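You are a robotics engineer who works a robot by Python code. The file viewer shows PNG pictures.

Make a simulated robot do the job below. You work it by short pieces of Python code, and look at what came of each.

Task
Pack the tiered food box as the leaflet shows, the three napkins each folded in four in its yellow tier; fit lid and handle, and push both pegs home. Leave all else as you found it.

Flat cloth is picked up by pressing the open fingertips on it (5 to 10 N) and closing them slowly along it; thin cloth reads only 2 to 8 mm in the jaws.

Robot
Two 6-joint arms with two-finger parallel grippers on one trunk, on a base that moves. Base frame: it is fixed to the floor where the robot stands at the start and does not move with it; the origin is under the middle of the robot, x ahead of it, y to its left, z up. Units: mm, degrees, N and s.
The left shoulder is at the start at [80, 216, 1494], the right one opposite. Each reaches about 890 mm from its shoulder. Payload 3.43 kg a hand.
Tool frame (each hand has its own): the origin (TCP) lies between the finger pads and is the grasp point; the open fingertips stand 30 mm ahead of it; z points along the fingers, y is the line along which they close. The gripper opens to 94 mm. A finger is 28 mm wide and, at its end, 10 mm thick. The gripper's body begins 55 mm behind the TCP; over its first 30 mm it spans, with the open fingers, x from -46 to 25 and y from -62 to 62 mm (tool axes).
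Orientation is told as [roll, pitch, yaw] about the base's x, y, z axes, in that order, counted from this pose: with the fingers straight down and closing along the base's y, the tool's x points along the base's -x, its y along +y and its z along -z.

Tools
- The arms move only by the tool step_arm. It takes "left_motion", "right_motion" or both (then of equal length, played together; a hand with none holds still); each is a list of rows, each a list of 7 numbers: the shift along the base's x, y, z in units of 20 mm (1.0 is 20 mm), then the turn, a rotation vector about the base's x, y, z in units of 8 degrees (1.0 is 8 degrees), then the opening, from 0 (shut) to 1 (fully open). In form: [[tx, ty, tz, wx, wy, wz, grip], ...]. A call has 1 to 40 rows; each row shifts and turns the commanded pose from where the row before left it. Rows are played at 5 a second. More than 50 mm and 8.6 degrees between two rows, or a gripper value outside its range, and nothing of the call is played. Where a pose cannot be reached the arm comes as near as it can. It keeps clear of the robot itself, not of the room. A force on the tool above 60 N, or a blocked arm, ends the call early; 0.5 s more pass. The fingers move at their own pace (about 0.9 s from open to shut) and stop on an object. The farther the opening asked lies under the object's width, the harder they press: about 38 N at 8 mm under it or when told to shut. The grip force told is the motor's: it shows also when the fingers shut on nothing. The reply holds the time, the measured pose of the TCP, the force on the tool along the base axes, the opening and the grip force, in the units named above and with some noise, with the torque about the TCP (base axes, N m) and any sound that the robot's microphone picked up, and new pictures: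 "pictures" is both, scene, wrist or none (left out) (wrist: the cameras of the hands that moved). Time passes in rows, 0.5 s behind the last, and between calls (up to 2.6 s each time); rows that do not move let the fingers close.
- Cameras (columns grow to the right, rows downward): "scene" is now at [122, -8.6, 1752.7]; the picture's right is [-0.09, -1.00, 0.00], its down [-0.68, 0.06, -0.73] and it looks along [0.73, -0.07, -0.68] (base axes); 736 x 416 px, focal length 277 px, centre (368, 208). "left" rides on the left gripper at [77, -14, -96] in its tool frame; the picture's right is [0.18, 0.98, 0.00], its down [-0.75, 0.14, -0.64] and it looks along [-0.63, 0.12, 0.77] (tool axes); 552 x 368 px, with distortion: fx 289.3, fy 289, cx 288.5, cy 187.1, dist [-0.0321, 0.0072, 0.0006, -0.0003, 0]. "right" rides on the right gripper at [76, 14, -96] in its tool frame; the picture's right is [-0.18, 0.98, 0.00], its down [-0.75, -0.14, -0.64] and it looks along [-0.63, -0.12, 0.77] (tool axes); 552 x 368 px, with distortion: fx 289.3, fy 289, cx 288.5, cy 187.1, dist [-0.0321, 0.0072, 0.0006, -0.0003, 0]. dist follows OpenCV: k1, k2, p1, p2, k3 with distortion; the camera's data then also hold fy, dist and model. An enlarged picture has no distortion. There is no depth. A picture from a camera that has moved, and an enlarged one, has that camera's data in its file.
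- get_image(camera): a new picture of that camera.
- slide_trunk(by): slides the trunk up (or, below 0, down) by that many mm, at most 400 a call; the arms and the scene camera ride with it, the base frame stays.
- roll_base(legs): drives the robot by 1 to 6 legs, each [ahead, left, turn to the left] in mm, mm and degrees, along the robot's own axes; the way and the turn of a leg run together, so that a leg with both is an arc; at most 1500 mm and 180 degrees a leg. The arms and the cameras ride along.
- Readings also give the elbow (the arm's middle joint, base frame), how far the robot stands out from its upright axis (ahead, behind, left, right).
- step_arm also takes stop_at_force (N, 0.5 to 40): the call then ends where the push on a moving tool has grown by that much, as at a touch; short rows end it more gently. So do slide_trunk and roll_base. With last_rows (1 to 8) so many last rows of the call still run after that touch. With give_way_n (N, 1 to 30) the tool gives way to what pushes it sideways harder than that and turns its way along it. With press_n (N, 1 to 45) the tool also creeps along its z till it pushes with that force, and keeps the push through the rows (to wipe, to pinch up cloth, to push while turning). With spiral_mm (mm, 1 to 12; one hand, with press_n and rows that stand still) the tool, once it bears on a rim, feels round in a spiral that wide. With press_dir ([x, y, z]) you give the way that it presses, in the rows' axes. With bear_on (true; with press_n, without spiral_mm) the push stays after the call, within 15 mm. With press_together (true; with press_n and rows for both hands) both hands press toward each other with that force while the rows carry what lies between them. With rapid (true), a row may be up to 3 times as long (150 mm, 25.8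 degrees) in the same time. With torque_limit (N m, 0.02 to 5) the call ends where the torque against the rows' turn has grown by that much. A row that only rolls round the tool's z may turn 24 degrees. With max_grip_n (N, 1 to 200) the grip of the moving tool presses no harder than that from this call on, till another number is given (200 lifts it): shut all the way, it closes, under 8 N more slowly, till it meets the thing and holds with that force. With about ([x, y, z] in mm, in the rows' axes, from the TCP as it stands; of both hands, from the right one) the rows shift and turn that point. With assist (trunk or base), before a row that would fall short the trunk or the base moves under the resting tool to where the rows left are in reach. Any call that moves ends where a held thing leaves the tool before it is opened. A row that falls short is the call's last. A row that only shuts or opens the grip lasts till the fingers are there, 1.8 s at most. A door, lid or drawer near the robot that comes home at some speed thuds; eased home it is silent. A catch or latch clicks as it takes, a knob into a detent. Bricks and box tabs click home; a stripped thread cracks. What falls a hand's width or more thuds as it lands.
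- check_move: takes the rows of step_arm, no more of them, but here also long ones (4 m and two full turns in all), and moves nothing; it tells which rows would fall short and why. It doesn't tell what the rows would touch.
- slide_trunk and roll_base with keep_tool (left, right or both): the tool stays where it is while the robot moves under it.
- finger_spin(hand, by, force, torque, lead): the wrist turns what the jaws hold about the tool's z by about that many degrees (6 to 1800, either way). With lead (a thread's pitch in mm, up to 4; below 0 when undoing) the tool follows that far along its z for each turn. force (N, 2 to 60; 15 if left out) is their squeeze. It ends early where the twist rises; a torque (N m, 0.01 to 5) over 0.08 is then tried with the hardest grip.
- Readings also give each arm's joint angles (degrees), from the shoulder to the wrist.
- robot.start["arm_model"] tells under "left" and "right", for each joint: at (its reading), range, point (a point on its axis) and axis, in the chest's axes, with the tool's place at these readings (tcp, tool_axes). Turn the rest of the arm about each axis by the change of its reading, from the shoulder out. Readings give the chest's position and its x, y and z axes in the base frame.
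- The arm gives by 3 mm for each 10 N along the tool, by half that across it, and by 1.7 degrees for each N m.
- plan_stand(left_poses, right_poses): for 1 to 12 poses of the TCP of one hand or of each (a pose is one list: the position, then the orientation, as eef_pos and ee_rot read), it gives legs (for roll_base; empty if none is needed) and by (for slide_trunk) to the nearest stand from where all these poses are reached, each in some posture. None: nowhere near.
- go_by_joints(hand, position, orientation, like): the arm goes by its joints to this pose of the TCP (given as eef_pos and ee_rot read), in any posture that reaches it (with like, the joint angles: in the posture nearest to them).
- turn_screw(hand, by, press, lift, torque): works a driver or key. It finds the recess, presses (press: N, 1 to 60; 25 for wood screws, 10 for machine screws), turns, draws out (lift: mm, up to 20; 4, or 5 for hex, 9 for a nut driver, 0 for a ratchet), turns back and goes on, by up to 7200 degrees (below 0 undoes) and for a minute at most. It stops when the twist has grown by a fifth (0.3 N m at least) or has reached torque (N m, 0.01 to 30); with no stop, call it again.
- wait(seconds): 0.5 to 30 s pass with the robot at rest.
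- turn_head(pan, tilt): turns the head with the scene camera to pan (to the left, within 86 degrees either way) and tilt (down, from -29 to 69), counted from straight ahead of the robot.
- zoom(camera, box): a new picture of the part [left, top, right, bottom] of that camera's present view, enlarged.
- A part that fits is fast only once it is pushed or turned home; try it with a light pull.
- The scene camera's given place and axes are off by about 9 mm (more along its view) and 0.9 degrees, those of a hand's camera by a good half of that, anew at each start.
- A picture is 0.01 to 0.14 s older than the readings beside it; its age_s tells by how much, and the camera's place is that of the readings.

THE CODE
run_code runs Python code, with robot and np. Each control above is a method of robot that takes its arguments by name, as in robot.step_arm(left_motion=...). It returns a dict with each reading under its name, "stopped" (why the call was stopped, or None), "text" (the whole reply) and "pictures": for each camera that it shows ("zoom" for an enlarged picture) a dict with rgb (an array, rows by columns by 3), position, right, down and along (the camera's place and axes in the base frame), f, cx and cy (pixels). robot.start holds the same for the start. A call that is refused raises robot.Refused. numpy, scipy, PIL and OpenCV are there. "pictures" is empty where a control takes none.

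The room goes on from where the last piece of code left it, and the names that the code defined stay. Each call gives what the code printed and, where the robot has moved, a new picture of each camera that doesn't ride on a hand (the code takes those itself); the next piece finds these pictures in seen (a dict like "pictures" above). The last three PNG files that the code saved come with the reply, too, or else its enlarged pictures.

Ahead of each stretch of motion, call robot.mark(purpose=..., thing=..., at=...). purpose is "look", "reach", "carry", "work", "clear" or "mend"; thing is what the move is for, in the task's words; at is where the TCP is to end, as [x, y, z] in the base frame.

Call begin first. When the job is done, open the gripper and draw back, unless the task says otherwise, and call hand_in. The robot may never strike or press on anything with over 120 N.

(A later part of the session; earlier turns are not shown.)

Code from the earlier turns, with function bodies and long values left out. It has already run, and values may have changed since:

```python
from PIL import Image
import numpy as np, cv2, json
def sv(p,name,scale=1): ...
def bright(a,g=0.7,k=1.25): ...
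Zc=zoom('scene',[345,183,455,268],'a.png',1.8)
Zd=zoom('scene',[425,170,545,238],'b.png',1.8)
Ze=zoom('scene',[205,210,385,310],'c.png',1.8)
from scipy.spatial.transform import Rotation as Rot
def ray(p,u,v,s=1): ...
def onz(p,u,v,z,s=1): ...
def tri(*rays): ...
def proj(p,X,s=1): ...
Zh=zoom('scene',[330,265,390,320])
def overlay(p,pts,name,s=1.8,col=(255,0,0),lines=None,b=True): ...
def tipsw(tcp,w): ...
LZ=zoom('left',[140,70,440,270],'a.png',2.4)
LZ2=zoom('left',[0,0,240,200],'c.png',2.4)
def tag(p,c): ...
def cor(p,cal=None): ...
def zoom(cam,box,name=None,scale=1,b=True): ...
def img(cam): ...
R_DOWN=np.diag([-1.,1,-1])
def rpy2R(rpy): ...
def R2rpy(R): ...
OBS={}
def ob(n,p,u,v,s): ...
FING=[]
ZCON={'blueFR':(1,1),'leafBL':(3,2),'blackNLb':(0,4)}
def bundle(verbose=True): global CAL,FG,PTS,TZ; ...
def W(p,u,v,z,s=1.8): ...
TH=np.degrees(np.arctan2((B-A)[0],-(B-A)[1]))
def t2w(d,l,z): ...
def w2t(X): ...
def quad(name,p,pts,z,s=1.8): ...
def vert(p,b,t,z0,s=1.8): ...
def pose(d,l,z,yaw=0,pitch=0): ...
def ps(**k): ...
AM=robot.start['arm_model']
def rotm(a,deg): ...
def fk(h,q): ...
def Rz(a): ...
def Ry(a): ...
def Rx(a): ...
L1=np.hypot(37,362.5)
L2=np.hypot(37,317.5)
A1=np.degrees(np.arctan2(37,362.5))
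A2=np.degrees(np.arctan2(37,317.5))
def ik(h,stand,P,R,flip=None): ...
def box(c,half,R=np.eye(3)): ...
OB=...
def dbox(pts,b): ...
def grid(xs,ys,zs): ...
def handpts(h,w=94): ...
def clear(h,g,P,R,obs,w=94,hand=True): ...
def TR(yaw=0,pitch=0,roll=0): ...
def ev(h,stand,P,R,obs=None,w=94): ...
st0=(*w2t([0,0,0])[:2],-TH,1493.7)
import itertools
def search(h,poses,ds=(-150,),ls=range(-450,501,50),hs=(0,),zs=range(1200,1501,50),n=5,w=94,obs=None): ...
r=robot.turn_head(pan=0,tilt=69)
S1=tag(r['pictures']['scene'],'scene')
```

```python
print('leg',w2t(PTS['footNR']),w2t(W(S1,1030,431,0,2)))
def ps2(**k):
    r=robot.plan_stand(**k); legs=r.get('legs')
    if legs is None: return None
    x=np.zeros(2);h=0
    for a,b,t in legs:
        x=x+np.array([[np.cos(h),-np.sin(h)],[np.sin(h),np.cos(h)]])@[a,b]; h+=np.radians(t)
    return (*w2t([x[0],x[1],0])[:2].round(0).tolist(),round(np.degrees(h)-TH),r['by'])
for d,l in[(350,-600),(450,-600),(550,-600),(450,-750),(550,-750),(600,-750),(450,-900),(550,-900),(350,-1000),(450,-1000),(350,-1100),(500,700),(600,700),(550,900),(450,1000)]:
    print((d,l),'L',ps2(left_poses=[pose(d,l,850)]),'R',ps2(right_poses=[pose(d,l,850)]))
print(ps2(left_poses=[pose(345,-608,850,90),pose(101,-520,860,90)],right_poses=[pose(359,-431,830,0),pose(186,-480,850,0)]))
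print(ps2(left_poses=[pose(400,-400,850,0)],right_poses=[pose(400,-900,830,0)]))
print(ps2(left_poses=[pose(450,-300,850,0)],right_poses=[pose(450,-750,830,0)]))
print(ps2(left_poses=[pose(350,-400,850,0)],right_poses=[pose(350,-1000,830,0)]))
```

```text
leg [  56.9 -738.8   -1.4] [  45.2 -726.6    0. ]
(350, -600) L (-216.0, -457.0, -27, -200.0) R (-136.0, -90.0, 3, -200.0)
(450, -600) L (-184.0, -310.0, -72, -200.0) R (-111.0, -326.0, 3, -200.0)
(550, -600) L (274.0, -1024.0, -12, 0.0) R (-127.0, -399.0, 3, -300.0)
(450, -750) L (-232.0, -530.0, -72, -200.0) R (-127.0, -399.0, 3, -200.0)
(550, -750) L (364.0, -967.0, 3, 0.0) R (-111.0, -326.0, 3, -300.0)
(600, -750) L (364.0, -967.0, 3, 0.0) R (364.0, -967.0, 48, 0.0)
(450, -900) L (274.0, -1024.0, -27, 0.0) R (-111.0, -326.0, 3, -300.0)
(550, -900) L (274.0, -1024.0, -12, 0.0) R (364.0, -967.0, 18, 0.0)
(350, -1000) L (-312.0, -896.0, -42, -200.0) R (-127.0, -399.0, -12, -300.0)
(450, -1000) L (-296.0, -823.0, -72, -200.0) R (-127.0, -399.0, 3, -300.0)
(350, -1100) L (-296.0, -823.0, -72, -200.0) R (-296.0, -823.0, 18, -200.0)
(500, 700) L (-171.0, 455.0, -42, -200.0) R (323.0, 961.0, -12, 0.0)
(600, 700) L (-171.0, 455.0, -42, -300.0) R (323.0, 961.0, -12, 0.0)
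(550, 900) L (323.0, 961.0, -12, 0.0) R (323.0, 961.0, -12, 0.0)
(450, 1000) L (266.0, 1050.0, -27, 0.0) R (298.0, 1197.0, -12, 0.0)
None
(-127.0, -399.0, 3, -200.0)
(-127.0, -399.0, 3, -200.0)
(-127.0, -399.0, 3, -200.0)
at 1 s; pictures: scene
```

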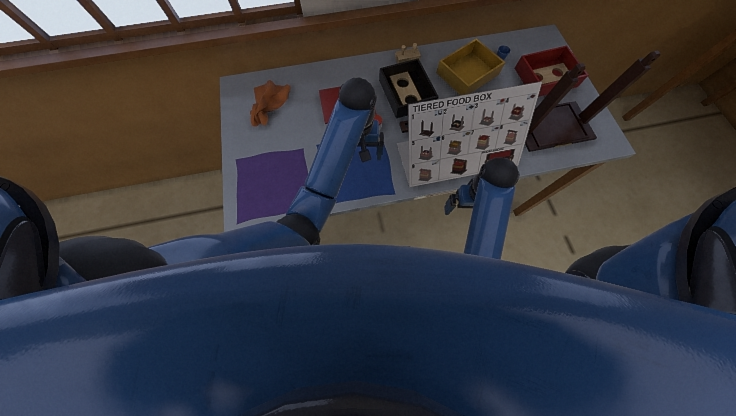

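```python
def legok(st): return min(np.hypot(st[0]-50,st[1]-s*730) for s in(-1,1))>=365
def score(x): return -99 if x is None else min(x['c'],3*x['m'],2*(684-x['D'])+5)
def jsearch(groups,ds,ls,hs,zs,n=6,obs=None):
    "groups: list of lists of alternatives (name,hand,P,R,w)"
    out=[]
    for st in itertools.product(ds,ls,hs,zs):
        if not legok(st): continue
        res=[]
        for g in groups:
            b=max([(score(x),a[0],x) for a in g for x in [ev(a[1],st,a[2],a[3],obs,a[4])]],key=lambda t:t[0])
            res.append(b)
            if b[0]<0: break
        else: out.append((min(b[0] for b in res),st,[(b[1],b[2]['c'],b[2]['k'],b[2]['m'],b[2]['D']) for b in res]))
    out.sort(key=lambda x:-x[0])
    for o in out[:n]: print('  ',o)
    return out
o=jsearch([[('blk','left',(462,92,850),TR(6.4),50)],[('jar p%d'%p,'right',(327,172,835),Rz(y)@TR(0,p),70) for p in(0,20) for y in (20,)]],(-150,-180),range(100,500,50),(-30,-15,0,15),range(1250,1501,50))
print()
o=jsearch([[('blk','right',(462,92,850),TR(6.4),50)],[('jar','left',(327,172,835),TR(0),70)]],(-150,-180,-220),range(100,600,50),(-15,0,15,30),range(1250,1501,50))
```

```text
(18, (-150, 400, -30, 1300), [('blk', 50, 'table', 29, 675), ('jar p0', 18, 'leafback', 10, 578)])
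   (15, (-180, 400, -30, 1250), [('blk', 50, 'table', 24, 679), ('jar p0', 17, 'leaf', 6, 585)])
   (6, (-150, 400, -30, 1250), [('blk', 50, 'table', 19, 659), ('jar p0', 16, 'leaf', 2, 557)])
   (3, (-150, 350, -30, 1350), [('blk', 50, 'table', 30, 663), ('jar p0', 3, 'leaf', 19, 604)])
   (1, (-180, 350, -30, 1300), [('blk', 50, 'table', 25, 663), ('jar p0', 1, 'leafback', 14, 606)])
   (0, (-150, 350, -30, 1300), [('blk', 50, 'table', 19, 643), ('jar p0', 0, 'leafback', 10, 580)])

   (17, (-150, 100, 15, 1500), [('blk', 50, 'table', 26, 678), ('jar', 28, 'leafback', 37, 666)])
   (16, (-150, 200, 0, 1450), [('blk', 16, 'leaf', 33, 671), ('jar', 28, 'leafback', 33, 621)])
   (14, (-180, 100, 15, 1450), [('blk', 14, 'leaf', 35, 669), ('jar', 28, 'leafback', 39, 655)])
   (13, (-150, 150, 15, 1500), [('blk', 34, 'leaf', 36, 667), ('jar', 28, 'leafback', 23, 680)])
   (9, (-180, 150, 0, 1400), [('blk', 9, 'leaf', 26, 678), ('jar', 28, 'leafback', 23, 591)])
   (5, (-150, 250, 0, 1450), [('blk', 5, 'leaf', 37, 665), ('jar', 28, 'leafback', 36, 642)])
at 1 s; pictures: none, as the robot has not moved
```

```python
print('plate corner',w2t(W(Zh,918,185,802)), w2t(W(LZ2,465,540,802,2.4)),w2t(W(LZ2,515,630,802,2.4)),w2t(W(LZ2,720,482,802,2.4)))
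o=jsearch([[('blk','right',(462,92,848),TR(6.4),50)],[('jar','left',(327,172,830),TR(0),70)]],(-140,),range(75,300,25),(0,7,15,22),(1440,1460,1480,1494),n=10)
```

```text
plate corner [236.2 107.1 802. ] [161.3  26.  802. ] [192.2  27.7 802. ] [145.4 108.2 802. ]
   (28, (-140, 100, 15, 1494), [('blk', 36, 'leaf', 35, 668), ('jar', 28, 'leafback', 42, 659)])
   (28, (-140, 150, 7, 1480), [('blk', 31, 'leaf', 33, 671), ('jar', 28, 'leafback', 40, 640)])
   (28, (-140, 200, 7, 1494), [('blk', 37, 'leaf', 33, 671), ('jar', 28, 'leafback', 36, 667)])
   (27, (-140, 75, 15, 1480), [('blk', 27, 'leaf', 37, 667), ('jar', 28, 'leafback', 41, 643)])
   (25, (-140, 125, 15, 1494), [('blk', 25, 'leaf', 40, 662), ('jar', 28, 'leafback', 38, 665)])
   (24, (-140, 100, 7, 1460), [('blk', 24, 'leaf', 33, 671), ('jar', 28, 'leafback', 34, 612)])
   (23, (-140, 175, 0, 1460), [('blk', 28, 'leaf', 29, 675), ('jar', 28, 'leafback', 34, 615)])
   (23, (-140, 175, 7, 1494), [('blk', 45, 'leaf', 29, 675), ('jar', 28, 'leafback', 42, 658)])
   (23, (-140, 275, 0, 1480), [('blk', 37, 'leaf', 29, 675), ('jar', 28, 'leafback', 33, 670)])
   (21, (-140, 75, 15, 1494), [('blk', 48, 'table', 29, 676), ('jar', 28, 'leafback', 45, 653)])
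at 1 s; pictures: none, as the robot has not moved
```

```python
ST=r
RT=Rz(TH)  # table -> base
def upd(r):
    global ST
    ST=r; return r
def curP(h): return w2t(ST[h+'_eef_pos'])
def curR(h): return RT.T@rpy2R(ST[h+'_ee_rot'])
def stand():
    c=w2t(ST['chest position']); a=np.array(ST['chest axes'][0]); return (c[0],c[1],np.degrees(np.arctan2(a[1],a[0]))-TH,c[2])
GR={'left':1.0,'right':1.0}
def rv(R): return np.degrees(Rot.from_matrix(R).as_rotvec())
def path(h,wps,v=40,w=7.5,blend=40,n=None,ease=True):
    "wps: (P,R or None,width mm or None[,speed]) in table frame; rounded corners"
    K=[(curP(h),curR(h),GR[h],v)]
    for x in wps:
        K.append((K[-1][0] if x[0] is None else np.array(x[0],float),K[-1][1] if x[1] is None else x[1],K[-1][2] if x[2] is None else x[2]/94,x[3] if len(x)>3 else v))
    def at(i,t):
        a,b=K[i],K[i+1]; return a[0]+(b[0]-a[0])*t, Rot.from_rotvec(np.radians(rv(b[1]@a[1].T))*t).as_matrix()@a[1], a[2]+(b[2]-a[2])*t, b[3]
    def mix(a,b,t): return a[0]+(b[0]-a[0])*t, Rot.from_rotvec(np.radians(rv(b[1]@a[1].T))*t).as_matrix()@a[1], a[2]+(b[2]-a[2])*t, a[3]+(b[3]-a[3])*t
    Ls=[max(np.linalg.norm(K[i+1][0]-K[i][0]),1e-6) for i in range(len(K)-1)]
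    bl=[0]+[min(blend,Ls[i]*0.45,Ls[i+1]*0.45) for i in range(len(Ls)-1)]+[0]
    D=[]
    for i in range(len(Ls)):
        t0=bl[i]/Ls[i]; t1=1-bl[i+1]/Ls[i]
        D+=[at(i,t) for t in np.linspace(t0,t1,25)]
        if i+1<len(Ls):
            a=at(i,t1); c=at(i+1,bl[i+1]/Ls[i+1]); m=K[i+1]
            D+=[mix(mix(a,m,t),mix(m,c,t),t) for t in np.linspace(0,1,12)[1:-1]]
    s=np.r_[0,np.cumsum([max(np.linalg.norm(b[0]-a[0])/b[3],np.linalg.norm(rv(b[1]@a[1].T))/w,abs(b[2]-a[2])/0.25,1e-9) for a,b in zip(D,D[1:])])]
    N=int(np.ceil(s[-1]+(1.5 if ease else 0)))
    if n: N=max(N,n)
    N=max(N,1); wt=np.ones(N)
    if ease and N>=4: wt[[0,-1]]=0.45; wt[[1,-2]]=0.8
    ts=np.cumsum(wt)/wt.sum()*s[-1]; out=[]
    for t in ts:
        j=min(max(np.searchsorted(s,t)-1,0),len(D)-2); out.append(mix(D[j],D[j+1],min(1,(t-s[j])/(s[j+1]-s[j]))))
    return [K[0]]+out
def rows(pl):
    return [[*map(float,RT@(b[0]-a[0])/20),*map(float,RT@rv(b[1]@a[1].T)/8),float(np.clip(b[2],0,1))] for a,b in zip(pl,pl[1:])]
HELD={'left':None,'right':None}
def chk(h,pl,st=None,skip=()):
    st=st or stand(); worst=(999,);mm=999;Dm=0; obs={k:v for k,v in OB.items() if k not in skip}
    for i,x in enumerate(pl):
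        e=ev(h,st,x[0],x[1],obs,x[2]*94)
        if e is None: return 'UNREACHABLE at row %d %s'%(i,x[0])
        if e['c']<worst[0]: worst=(e['c'],e['k'],i)
        if HELD[h] is not None:
            for k,b in obs.items():
                if k=='table': continue
                c=dbox(HELD[h]@x[1].T+x[0],b).min()
                if c<worst[0]: worst=(round(c),'held-'+k,i)
        mm=min(mm,e['m']); Dm=max(Dm,e['D'])
    return 'rows %d clear %s margin %d D %d qend %s'%(len(pl)-1,worst,mm,Dm,e['q'])
def brief(r):
    s='t%.0f '%r['time_s']+('STOPPED: %s '%r['stopped'] if r.get('stopped') else '')
    for h in('left','right'):
        s+='\n %s P%s rot%s F%s T%s w%.1f g%.0f'%(h[0],curP(h),R2rpy(curR(h)),RT.T@np.array(r[h+'_contact_force']),np.round(RT.T@np.array(r[h+'_ft_torque']),2).tolist(),r[h+'_grip_width'],r[h+'_grip_force'])
    s+='\n stand %s'%np.round(stand(),1)
    known=('time_s','left_','right_','trunk travel','robot x','stands out','chest ','head pan')
    ex=[l for l in r['text'].split('\n') if not l.startswith(known)]
    print(s,ex if ex else '')
def mv(left=None,right=None,dry=False,hold=0,skip=(),quiet=False,v=40,w=7.5,blend=40,ease=True,**kw):
    W_={h:x for h,x in(('left',left),('right',right)) if x is not None}
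    N=max(len(path(h,x,v,w,blend,ease=ease))-1 for h,x in W_.items())
    PL={h:path(h,x,v,w,blend,N,ease) for h,x in W_.items()}
    for h in PL: PL[h]+= [PL[h][-1]]*hold
    bad=False
    for h in PL:
        c=chk(h,PL[h],skip=skip); bad|=c.startswith('UNR')
        if dry or not quiet or bad: print(h,c)
    a={h+'_motion':rows(PL[h]) for h in PL}
    if dry or bad:
        if len(next(iter(a.values())))<=40: print(robot.check_move(**a)['text'])
        if bad and not dry: raise RuntimeError('not moved')
        return PL
    r=upd(robot.step_arm(**a,**kw))
    for h in PL: GR[h]=PL[h][-1][2]
    brief(r); return r
def mark(p,thing,P): robot.mark(purpose=p,thing=thing,at=[round(float(x),1) for x in t2w(*P)])
def chkdrive(sts,poses=None):
    s0=stand(); poses=poses or {h:(curP(h),curR(h)) for h in('left','right')}; sts=[s0]+list(sts)
    for h,(P,R) in poses.items():
        pl=[];worst=(999,)
        Pl=Rz(-s0[2])@(P-[s0[0],s0[1],s0[3]]); Rl=Rz(-s0[2])@R
        for j,(a,b) in enumerate(zip(sts,sts[1:])):
            b=tuple(b)+((a[3],) if len(b)==3 else ()); sts[j+1]=b; a=sts[j]
            for t in np.linspace(0,1,15):
                s=np.array(a)+(np.array(b)-a)*t; P2=Rz(s[2])@Pl+[s[0],s[1],s[3]]; R2=Rz(s[2])@Rl
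                so=ik(h,s,P2,R2); q,m,g=max(so,key=lambda x:x[1]); c,k=clear(h,g,P2,R2,OB,GR[h]*94)
                if c<worst[0]: worst=(round(c),k,j,round(t,2))
                if HELD[h] is not None:
                    for k,bx in OB.items():
                        c=dbox(HELD[h]@R2.T+P2,bx).min()
                        if c<worst[0]: worst=(round(c),'held-'+k,j,round(t,2))
        print(h,'drive clear',worst,'ends',P2,R2rpy(R2))
def leg(a,b):
    "arc leg from stand a to stand b"
    v=(Rz(-a[2])@[b[0]-a[0],b[1]-a[1],0])[:2]; t=b[2]-a[2]; th=np.radians(t)
    if abs(th)>1e-4:
        M=np.array([[np.sin(th),-(1-np.cos(th))],[1-np.cos(th),np.sin(th)]])/th; v=np.linalg.solve(M,v)
    return [float(v[0]),float(v[1]),float(t)]
def drive(*sts,**kw):
    a=stand(); legs=[]
    for b in sts: legs.append(leg(a,b)); a=b
    r=upd(robot.roll_base(legs=legs,**kw)); brief(r); return r
def at_stand(s1,P,R):
    "the pose now that becomes (P,R) after driving to stand s1"
    s0=stand(); z1=s1[3] if len(s1)>3 else s0[3]; Q=Rz(s0[2]-s1[2]); return Q@(np.array(P,float)-[s1[0],s1[1],z1])+[s0[0],s0[1],s0[3]], Q@R
SA=(-140,190,7)
P,R=at_stand(SA,(462,92,1120),TR(6.4,15)); print(P,stand())
mv(right=[(P,R,60)],dry=True)
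chkdrive([SA],{'right':(P,R),'left':(curP('left'),curR('left'))})
```

```text
[ 113.    64.4 1120. ] (np.float64(-422.86370949287044), np.float64(355.7774080062822), np.float64(-12.286981301708227), np.float64(1493.7))
right rows 9 clear (75, 'leaf', 9) margin 4 D 489 qend [-6.0, 22.0, 0.0, 102.0, -4.0, -109.0, 5.0]
every row is in reach
right drive clear (30, 'leaf', 0, np.float64(1.0)) ends [ 462.   92. 1120.] [ -1.7 -14.9   6.6]
left drive clear (103, 'leaf', 0, np.float64(0.36)) ends [ 354.1  277.9 1057.7] [0. 0. 7.]
at 1 s; pictures: scene
```

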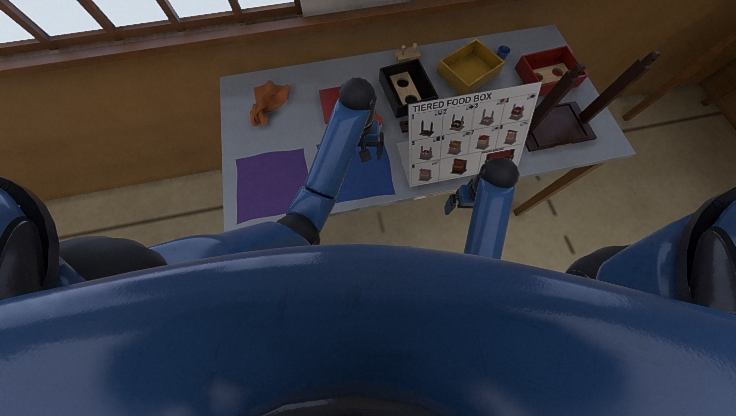

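```python
for st in [(-140,190,7,1494),(-140,190,7,1509),(-140,215,7,1494),(-140,200,12,1494)]:
    print(st)
    for z,p in[(1160,20),(1120,15),(1080,8),(1040,0),(1000,0),(950,0),(900,0),(848,0)]:
        e=ev('right',st,(462,92,z),TR(6.4,p),None,60); print('  ',z,p,e and (e['c'],e['k'],e['m'],e['D']),end='')
    print(); print('  jar',ev('left',st,(327,172,830),TR(0),None,70))
```

```text
(-140, 190, 7, 1494)
   1160 20 (35, 'leaf', 4, 462)   1120 15 (31, 'leaf', 6, 489)   1080 8 (29, 'leaf', 7, 524)   1040 0 (31, 'leaf', 8, 566)   1000 0 (27, 'leaf', 14, 584)   950 0 (24, 'leaf', 23, 611)   900 0 (22, 'leaf', 34, 640)   848 0 (40, 'leaf', 32, 673)
  jar {'q': [-37.0, 27.0, 0.0, 41.0, 0.0, -68.0, 30.0], 'm': 39, 'c': 28, 'k': 'leafback', 'D': 664}
(-140, 190, 7, 1509)
   1160 20 (46, 'leaf', 6, 466)   1120 15 (43, 'leaf', 8, 494)   1080 8 (41, 'leaf', 9, 530)   1040 0 (44, 'leaf', 10, 572)   1000 0 (40, 'leaf', 17, 592)   950 0 (37, 'leaf', 26, 619)   900 0 (39, 'leaf', 37, 649)   848 0 None
  jar {'q': [-37.0, 30.0, 0.0, 32.0, 0.0, -62.0, 30.0], 'm': 30, 'c': 28, 'k': 'leafback', 'D': 674}
(-140, 215, 7, 1494)
   1160 20 (34, 'leaf', 4, 457)   1120 15 (29, 'leaf', 6, 484)   1080 8 (27, 'leaf', 6, 520)   1040 0 (29, 'leaf', 7, 561)   1000 0 (25, 'leaf', 14, 580)   950 0 (21, 'leaf', 23, 607)   900 0 (19, 'leaf', 33, 636)   848 0 (33, 'leaf', 35, 669)
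  jar {'q': [-40.0, 32.0, 0.0, 33.0, 0.0, -65.0, 33.0], 'm': 31, 'c': 28, 'k': 'leafback', 'D': 673}
(-140, 200, 12, 1494)
   1160 20 (27, 'leaf', 2, 441)   1120 15 (23, 'leaf', 4, 469)   1080 8 (20, 'leaf', 5, 505)   1040 0 (21, 'leaf', 6, 547)   1000 0 (16, 'leaf', 12, 566)   950 0 (13, 'leaf', 21, 593)   900 0 (9, 'leaf', 31, 623)   848 0 (16, 'leaf', 43, 657)
  jar None
at 1 s; pictures: none, as the robot has not moved
```

```python
def look(c,half,name=None,cam='scene',scale=1.8,pic=None):
    "zoom on table-frame point c, half-width in mm"
    p=cor(pic or img(cam)); X=t2w(*c); uv=proj(p,X)[0]; dist=(X-p['position'])@p['along']; hw=half*p['f']/dist
    H,Wd=p['rgb'].shape[:2]; hh=hw*H/Wd
    u=np.clip(uv[0],hw,Wd-hw); v=np.clip(uv[1],hh,H-hh)
    return zoom(cam,[u-hw,v-hh,u+hw,v+hh],name,scale if cam=='scene' else 2.4)
Y1=look((500,-130,850),330); Y2=look((300,-540,900),330); Y3=look((450,100,830),300)
SA=(-140,180,7)
P,R=at_stand(SA,(462,92,1120),TR(6.4,15))
mark('reach','black tier',(462,92,848))
mv(right=[(P,R,60)])
chkdrive([SA])
r=drive(SA); print(r['text'])
```

```text
right rows 9 clear (74, 'leaf', 9) margin 4 D 491 qend [-8.0, 23.0, 0.0, 101.0, -4.0, -109.0, 7.0]
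t4 
 l P[  72.9  275.4 1057.3] rot[  0.    0.  -12.3] F[ 1.4  1.  -0.3] T[-0.15, 0.21, -0.01] w94.0 g0
 r P[ 116.7   74.7 1119.5] rot[ -1.8 -14.7 -12.8] F[-1.1  0.9 -0.5] T[-0.31, -0.14, -0.01] w58.8 g0
 stand [-422.5  355.8  -12.3 1493.7] ["right joints allow a turn about the tool's z of: [160.0, -170.0]"]
left drive clear (100, 'leaf', 0, np.float64(0.36)) ends [ 354.2  267.8 1057.3] [0. 0. 7.]
right drive clear (31, 'leaf', 0, np.float64(1.0)) ends [ 461.8   92.8 1119.5] [ -1.8 -14.7   6.5]
t8 
 l P[ 356.6  264.5 1057.9] rot[-0.1 -0.1  7.1] F[-0.3 -0.8 -0.4] T[0.12, 0.13, -0.13] w94.0 g0
 r P[ 464.4   89.4 1120.4] rot[ -1.9 -14.7   6.6] F[-0.1  0.1 -0.7] T[0.05, -0.05, 0.11] w58.8 g0
 stand [-138.   176.     7.1 1493.7] 
time_s: 7.6
left_eef_pos: [781.1, 76.6, 1057.9]
left_ee_rot: [-0.1, -0.1, 19.4]
left_contact_force: [-0.1, -0.8, -0.4]
left_ft_torque: [0.09, 0.15, -0.13]
left_grip_width: 94.0
left_grip_force: 0.1
left_joint angles: [-24.1, 19.7, 0.0, 94.7, 0.0, -114.3, 24.1]
left_elbow: [478.0, 102.0, 1165.0]
right_eef_pos: [923.7, -71.6, 1120.4]
right_ee_rot: [-1.9, -14.7, 18.9]
right_contact_force: [-0.1, 0.1, -0.7]
right_ft_torque: [0.06, -0.04, 0.11]
right_grip_width: 58.8
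right_grip_force: 0.0
right_joint angles: [-7.8, 22.7, 0.0, 100.8, -4.2, -109.2, 6.7]
right_elbow: [620.0, -213.0, 1174.0]
trunk travel left (down, up): [-825.0, 15.0]
robot x, y, heading: [319.5, -115.9, 19.6]
stands out: [620.0, 380.0, 380.0, 360.0]
chest position: [316.7, -115.1, 1493.7]
chest axes: [[0.9434, 0.3318, 0.0009], [-0.3318, 0.9434, -0.0003], [-0.001, 0.0, 1.0]]
head pan, tilt: [-0.1, 68.8]
at 8 s; pictures: scene, 072_zoom.png, 074_zoom.png, 076_zoom.png
```

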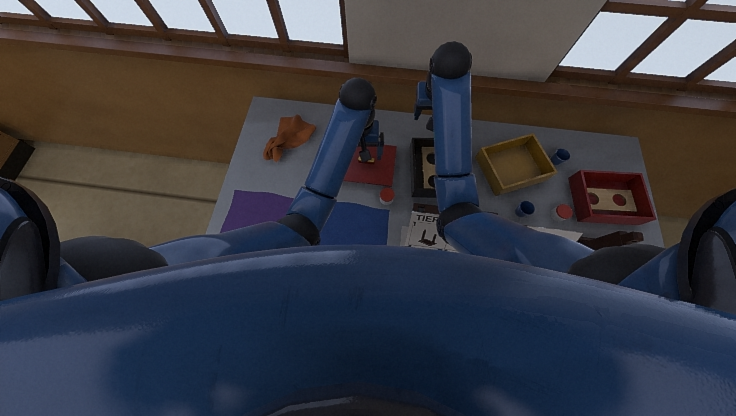

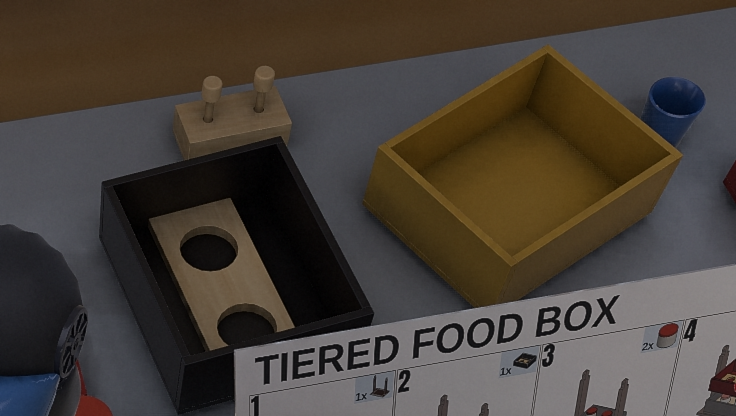

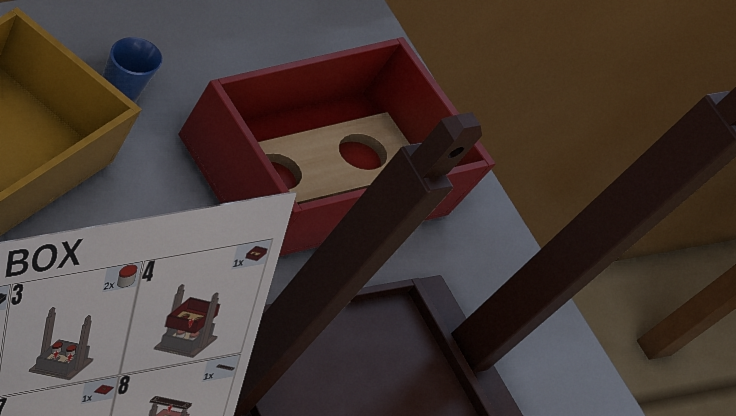

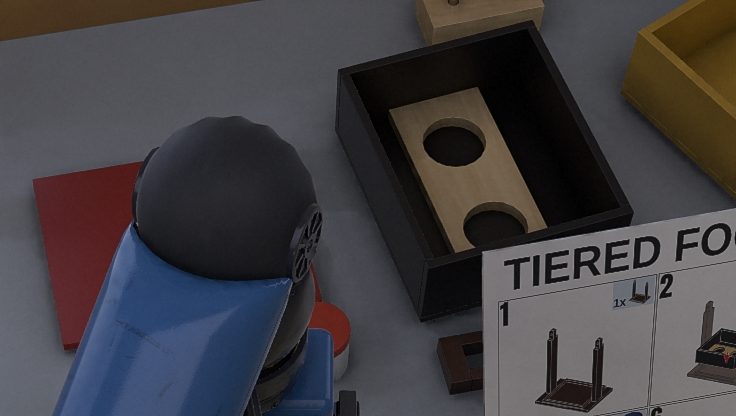

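```python
S2=img('scene')
X1=look((480,-470,840),330,'a.png',pic=S2)
L1p=img('left'); R1p=img('right')
LA=zoom('left',[0,0,552,368],'b.png',2.4); RA=zoom('right',[0,0,552,368],'c.png',2.4)
```

```text
at 8 s; pictures: a.png, b.png, c.png
```

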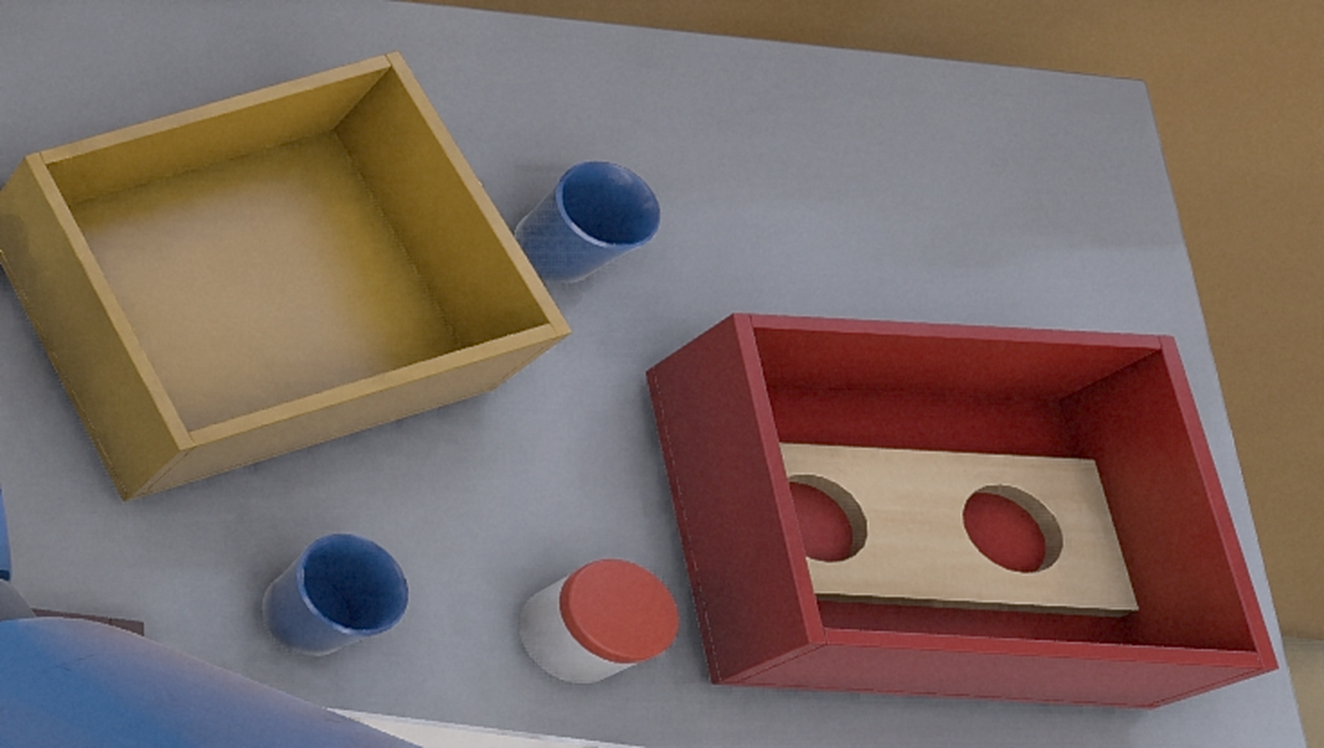

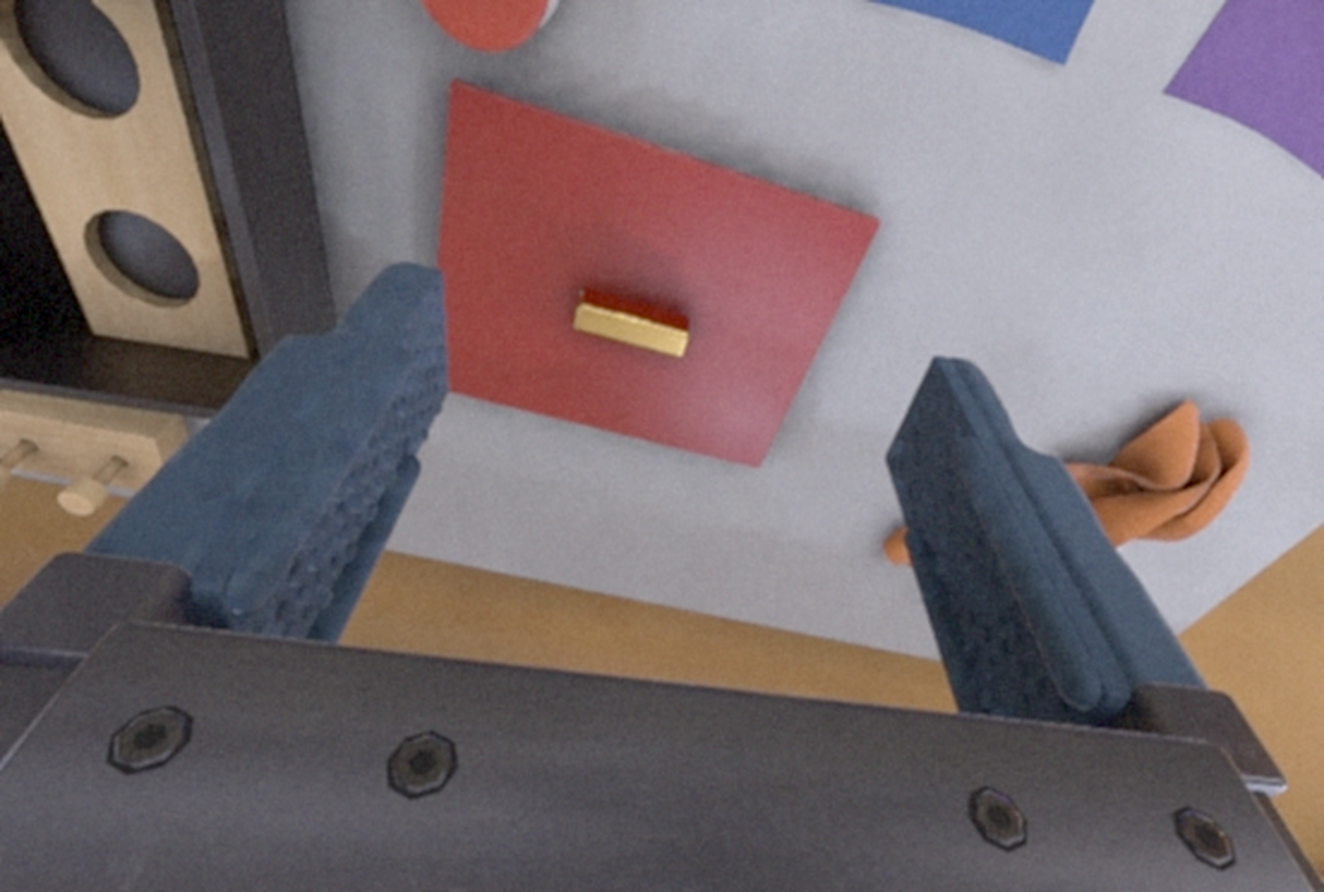

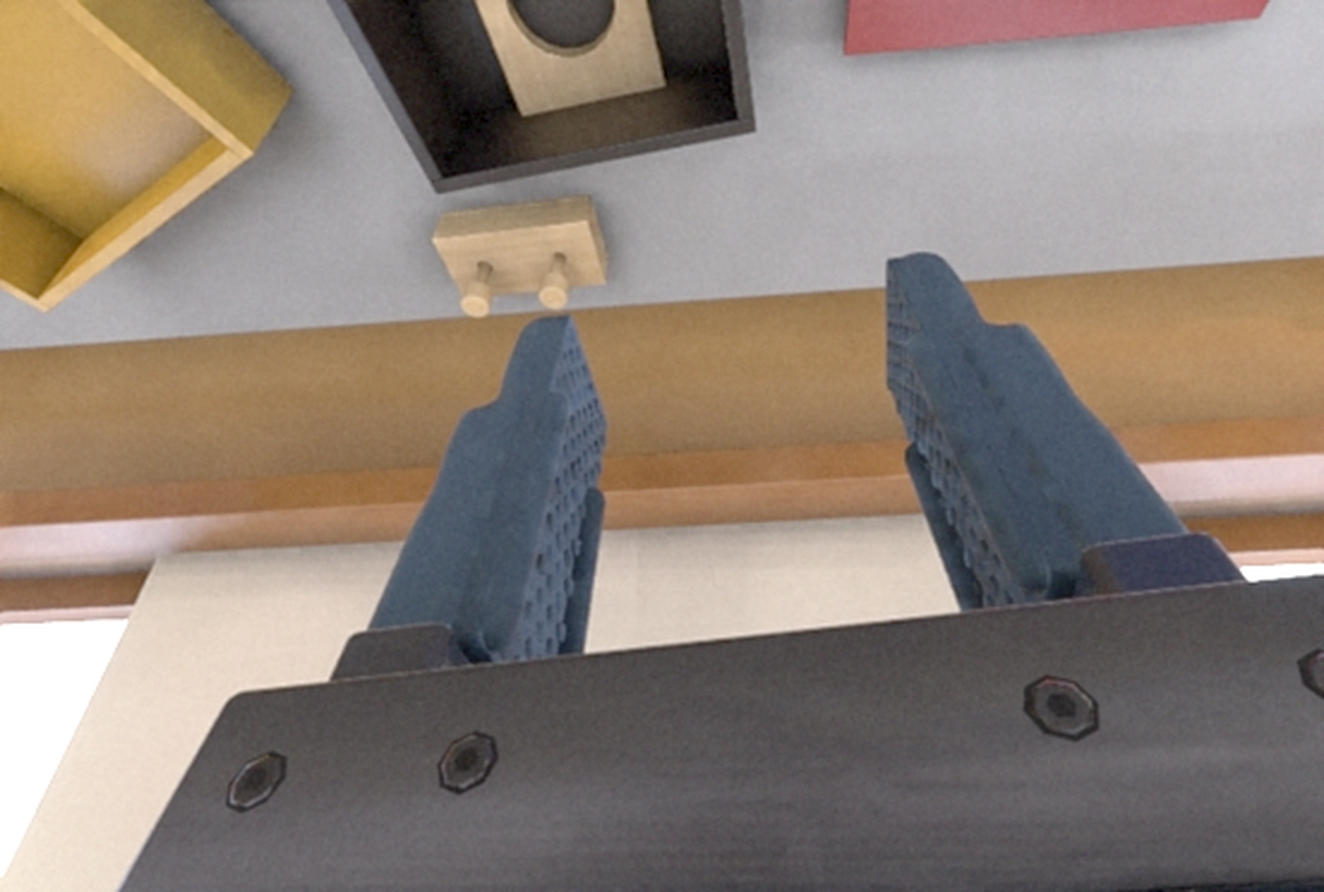

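```python
X2=look((430,170,820),220,'a.png',pic=S2)
X3=look((450,560,810),260,'b.png',pic=S2)
Image.fromarray(bright(Y1['rgb'])).resize((1324,748),Image.LANCZOS).save('c.png')
```

```text
at 8 s; pictures: a.png, b.png, c.png
```

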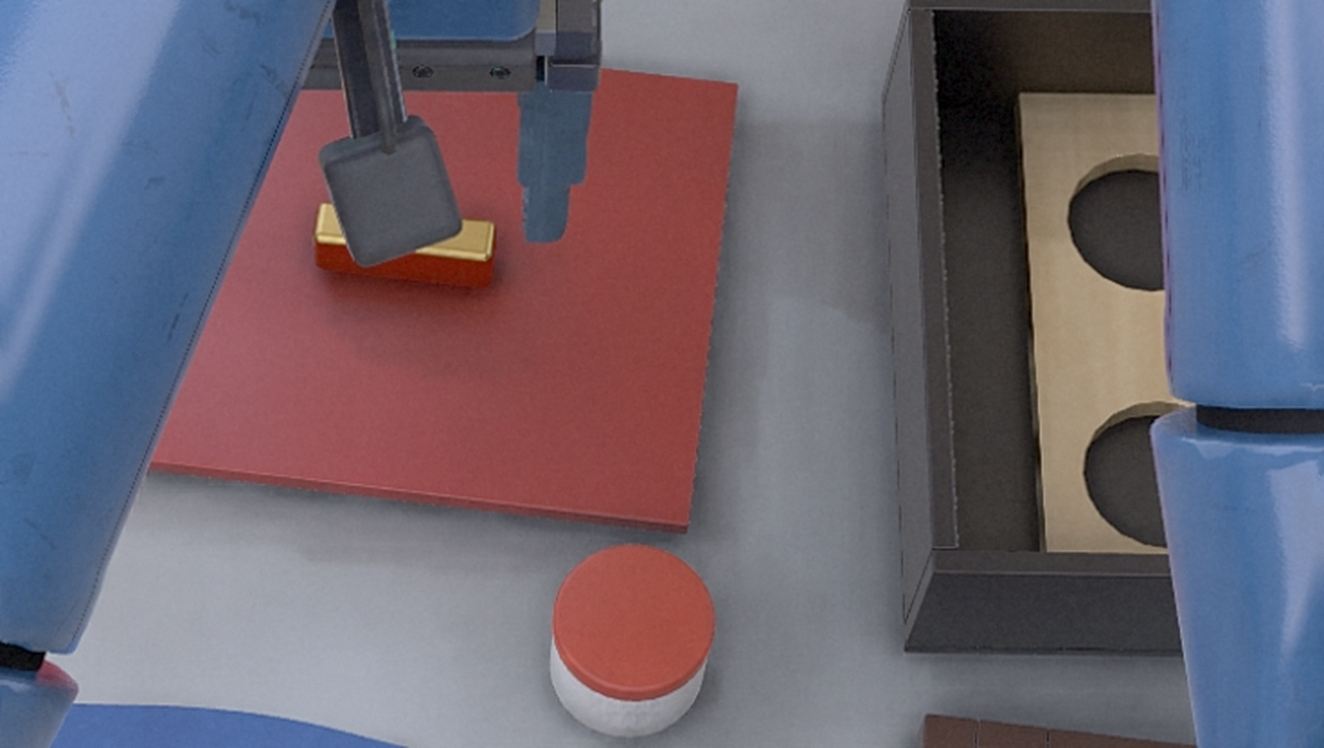

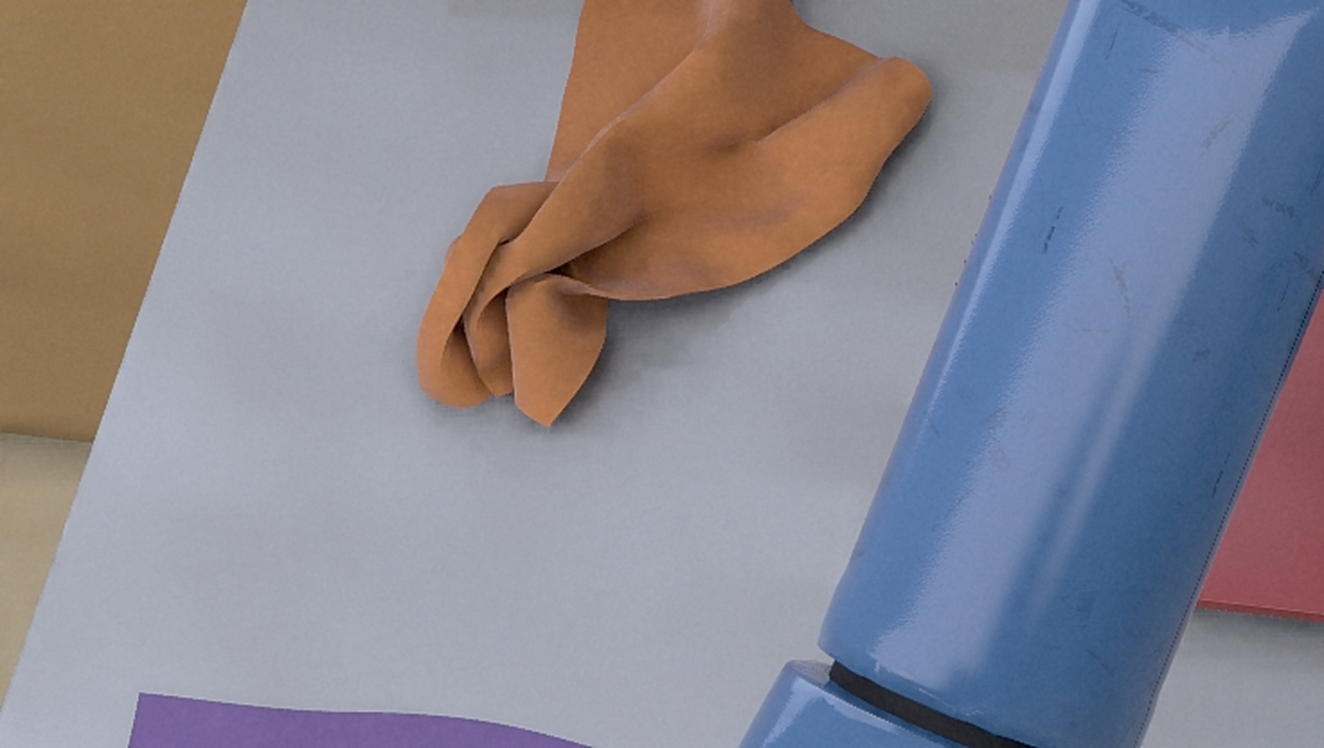

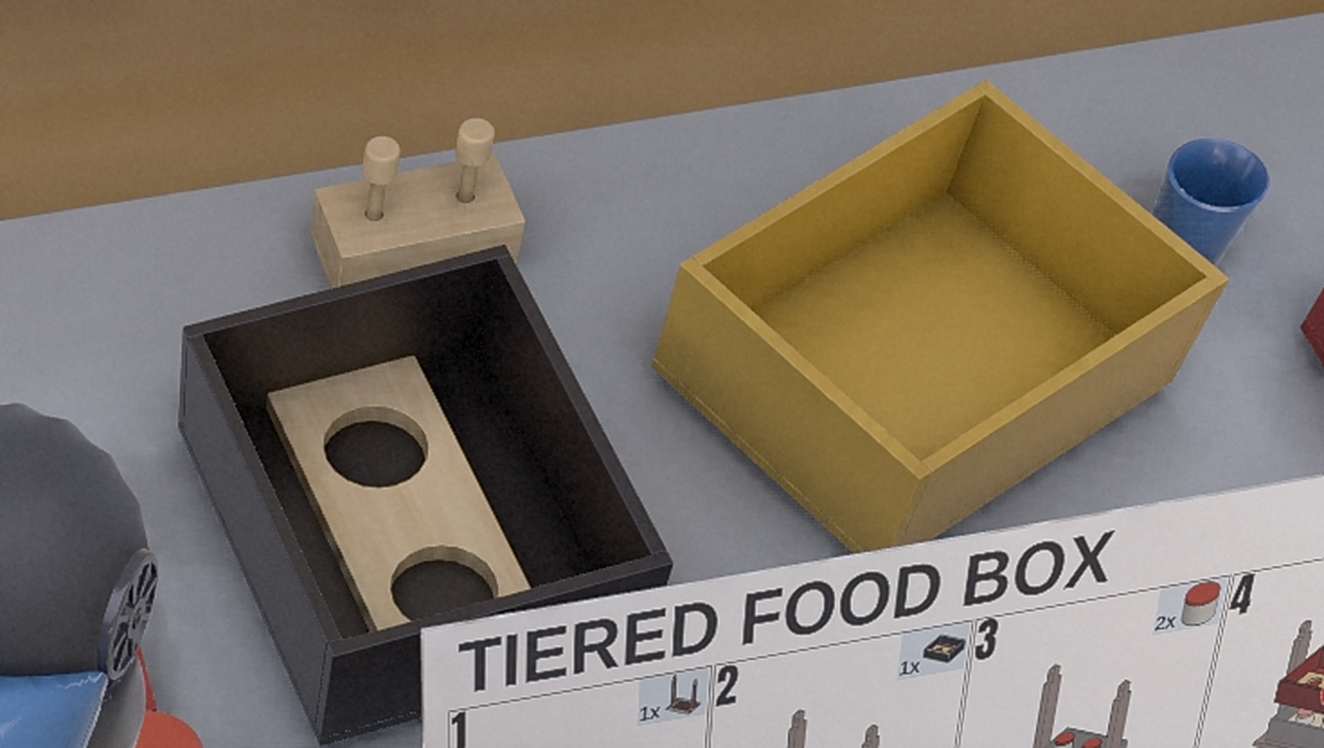

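```python
def obs(n,*items):
    for p,u,v in items: ob(n,p,u,v,1.8 if p['cam']=='scene' else 2.4)
obs('yNLt',(Zc,1000,341),(Y1,921,478),(X1,181,449),(Zd,141,572))
obs('yNRt',(Zc,1236,156),(Y1,1229,281),(X1,571,333),(Zd,442,338))
obs('yFRt',(Zc,985,9),(Y1,986,80),(X1,399,52),(RA,46,312))
obs('yFLt',(Zc,740,171),(Y1,680,265),(X1,26,156),(RA,254,154))
obs('yFLb',(Zc,728,255),(Y1,653,364),(RA,293,90))
obs('yNLb',(Zc,976,427),(X1,127,502))
obs('rNLt',(Zd,835,531),(X1,811,644)); obs('rNRt',(Zd,1233,404),(X1,1279,669)); obs('rFRt',(Zd,950,166),(X1,1172,336)); obs('rFLt',(Zd,575,273),(X1,732,314)); obs('rFLb',(Zd,537,376),(X1,646,372))
obs('rInsFR',(Zd,970,308),(X1,1096,459))
obs('blackNLt',(Y1,326,655),(X2,935,572)); obs('blackNLb',(X2,905,652))
obs('blackFLt',(Zc,285,253),(Y1,183,327),(RA,755,131))
obs('blackFRt',(Zc,579,167),(Y1,506,245),(RA,437,193))
obs('bInsFL',(Zc,370,300),(Y1,268,393),(X2,1019,94),(RA,666,86),(LA,250,357))
obs('bInsFR',(Zc,506,261),(Y1,415,356),(RA,522,116),(LA,92,333))
obs('lidFR',(Ze,1046,105),(X2,739,85),(RA,844,55)); obs('lidNR',(X2,688,526),(LA,453,82))
obs('lidNL',(LA,879,222)); obs('lidFL',(Ze,711,178),(LA,759,467),(RA,1260,17))
obs('blueFL',(Ze,683,569),(LA,1065,64)); obs('purpFR',(Ze,586,602),(LA,1164,92)); obs('purpFL',(Ze,42,735),(X3,140,693))
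for n in('blueFL','purpFR','purpFL'): ZCON[n]=(1,1)
obs('pegL',(Zc,456,90),(Y1,381,147),(RA,553,298),(LA,77,501)); obs('pegR',(Zc,540,71),(Y1,476,128),(RA,476,305))
obs('cupA',(Zd,404,228),(X1,608,204),(Y1,1218,174)); obs('cupB',(X1,353,584)); obs('jarB',(X1,622,608))
obs('jarA',(X2,634,618),(LZ,389,699))
obs('tabFR',(Zd,793,1),(X1,1145,81)); ZCON['tabFR']=(-1,2)
Rr=rpy2R(ST['right_ee_rot']); tr1=np.array(ST['right_eef_pos'])
for u,v,sx,sy in[(570,316,1,-1),(607,428,-1,-1),(887,260,1,1),(887,388,-1,1)]: FING.append((RA,u,v,2.4,tr1,Rr,sx,sy,58.8))
FING.append((X2,526,241,1.8,np.array(ST['left_eef_pos']),rpy2R(ST['left_ee_rot']),1,-1,94))
ZCON.pop('blackNLb')
bundle()
for n in PTS: print(n,w2t(PTS[n]),end='; ')
```

```text
scene [1.81, 6.19, -9.39, -0.77, -0.38, -0.84] sd [1.29, 1.72, 0.78, 0.09, 0.08, 0.03]
left [1.87, -3.84, 8.08, 0.3, -0.29, -0.25] sd [0.48, 0.8, 1.35, 0.15, 0.13, 0.09]
right [-8.56, 0.23, 9.57, -0.03, -0.22, -0.05] sd [0.52, 0.75, 1.5, 0.15, 0.16, 0.09]
fing [48.2 29.  13.8] table 802.7 +- 1.9 cost 51.2
[('blackNLt', 'scene', [1.7, 4.9]), ('blackNLt', 'scene', [-1.2, -1.5]), ('baseNR', 'right', [1.7, 1.1]), ('footNR', 'scene', [-29.4, -16.9]), ('footNR', 'right', [-7.3, -4.7]), ('yNLt', 'scene', [-2.3, 0.9]), ('pegL', 'left', [-0.1, 1.8])]
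blueFR [286.5 156.3 803.7]; lidNL [375.  366.8 814.3]; blackNLb [343.7  83.6 809.2]; blackNLt [346.7  84.2 868.5]; leafBL [ 41.3 106.2 806.3]; p9BL [ 44.9  97.1 812.9]; p9BR [ 45.3  -2.4 813.4]; p9TL [ 87.5  97.9 888.7]; p5TL [131.   98.2 964.6]; p9baseL [ 53.   73.4 826.5]; p9baseR [ 47.   37.8 814. ]; p10baseL [ 56.2 -46.1 829.4]; p10baseR [ 48.3 -91.  815. ]; S [  3.9 -59.2 784.5]; baseNR [  93.1 -647.8  818. ]; footNR [  64.3 -733.4   -0.9]; yNLt [ 390.1 -213.6  870.6]; yNRt [ 479.4 -402.5  869.1]; yFRt [ 629.8 -329.1  871.8]; yFLt [ 542.8 -141.2  869.8]; yFLb [ 540.8 -140.4  810.2]; yNLb [ 390.8 -215.4  806.1]; rNLt [ 331.4 -493.3  870.6]; rNRt [ 348.8 -702.4  869.5]; rFRt [ 518.  -689.8  868.8]; rFLt [ 500.4 -480.4  869.6]; rFLb [ 500.5 -480.8  807.2]; rInsFR [ 476.  -690.9  817. ]; blackFLt [551.5 108.2 869.9]; blackFRt [571.6 -59.7 869.6]; bInsFL [549.6  63.5 822.5]; bInsFR [558.8 -16.5 822.7]; lidFR [545.7 158.4 813.3]; lidNR [378.5 157.6 808.3]; lidFL [544.4 368.  813.1]; blueFL [289.2 415.2 803.8]; purpFR [284.8 464.9 803.7]; purpFL [287.1 722.9 803.6]; pegL [650.  -16.5 867.5]; pegR [642.1 -61.7 877.9]; cupA [ 572.4 -444.6  845.4]; jarA [330.4 171.8 839.2]; tabFR [ 723.4 -775.9  801.3];
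at 8 s; pictures: none, as the robot has not moved
```

```python
OBS['blackNLt']=[o for o in OBS['blackNLt'] if o[0] is not Zc]; FLOOR=[]; OBS.pop('footNR')
bundle()
def Wt(p,u,v,z): return w2t(W(p,u,v,z,1.8 if p['cam']=='scene' else 2.4))
def T3(*items):
    X,e=tri(*[ray(cor(p),u,v,1.8 if p['cam']=='scene' else 2.4) for p,u,v in items]); return w2t(X),e
def circ(p,pts,z):
    P=np.array([Wt(p,u,v,z)[:2] for u,v in pts]); A=np.c_[2*P,np.ones(len(P))]; x=np.linalg.lstsq(A,(P**2).sum(1),rcond=None)[0]
    return x[:2], round(2*np.sqrt(x[2]+x[0]**2+x[1]**2),1)
for n in('blackNLt','blackFLt','blackFRt','jarA','bInsFL'): print(n,w2t(PTS[n]))
for z in(838,842,846):
    print(z,circ(X2,[(553,620),(715,618),(634,544),(634,692)],z),circ(LZ,[(318,695),(461,700),(389,650),(392,750)],z))
print('jar foot',circ(X2,[(551,670),(630,738),(704,685),(575,720),(680,720)],802.5), circ(LZ,[(472,630),(405,576),(340,605),(450,590)],802.5))
print('holes',circ(X2,[(1068,215),(1145,154),(1150,290),(1090,175),(1090,266)],822.5),circ(X2,[(1084,465),(1160,402),(1160,546),(1105,421),(1108,521)],822.5))
print('wall',Wt(X2,935,572,869.5),Wt(X2,957,549,869.5),Wt(X2,911,9,869.5),Wt(X2,932,11,869.5))
```

```text
scene [1.44, 5.26, -9.5, -0.81, -0.38, -0.84] sd [1.28, 1.71, 0.78, 0.09, 0.08, 0.03]
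left [1.68, -3.85, 8.09, 0.28, -0.22, -0.25] sd [0.47, 0.8, 1.35, 0.15, 0.13, 0.09]
right [-9.11, 0.01, 9.47, -0.11, -0.03, -0.03] sd [0.52, 0.75, 1.49, 0.15, 0.15, 0.09]
fing [48.2 29.  13.8] table 802.8 +- 1.9 cost 29.0
[('blackNLt', 'scene', [2.2, 0.6]), ('yNLt', 'scene', [-2.4, 0.9]), ('pegL', 'left', [-0.0, 2.1])]
blackNLt [346.1  84.4 868.5]
blackFLt [551.8 108.7 869.7]
blackFRt [572.9 -59.6 868.4]
jarA [330.5 172.2 839.3]
bInsFL [549.9  64.  822.3]
838 (array([331.2, 172.1]), np.float64(50.7)) (array([333.5, 172. ]), np.float64(52.3))
842 (array([329.5, 172.2]), np.float64(50.5)) (array([329.1, 173.4]), np.float64(51.7))
846 (array([327.7, 172.2]), np.float64(50.2)) (array([324.8, 174.8]), np.float64(51.0))
jar foot (array([329.4, 171.7]), np.float64(50.4)) (array([329.2, 172.6]), np.float64(50.5))
holes (array([505.1,  17.9]), np.float64(52.1)) (array([412.3,   7. ]), np.float64(52.1))
wall [345.   83.5 869.5] [353.6  77.5 869.5] [545.1 107.5 869.5] [545.3 100.6 869.5]
at 8 s; pictures: none, as the robot has not moved
```

```python
mark('reach','jar',(329.4,172.3,848))
r=mv(left=[((332,185,930),TR(0),72),((329.4,172.3,885),None,72,25),((329.4,172.3,848),None,72,15)],blend=30)
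LB=zoom('left',[100,60,460,300],'a.png',2.4)
```

```text
left rows 10 clear (29, 'leafback', 8) margin 1 D 647 qend [-36.0, 23.0, 0.0, 51.0, 0.0, -74.0, 29.0]
t10 
 l P[330.7 172.2 847.6] rot[0.1 0.  0.1] F[-0.  -0.5 -1. ] T[-0.11, 0.17, -0.03] w72.9 g0
 r P[ 465.8   89.  1119.6] rot[ -1.8 -14.7   6.6] F[-1.2  0.4 -0.2] T[-0.11, -0.24, 0.03] w58.8 g0
 stand [-136.   175.6    7.1 1493.7] ["left joints allow a turn about the tool's z of: [200.0, -140.0]"]
at 10 s; pictures: scene, a.png
```

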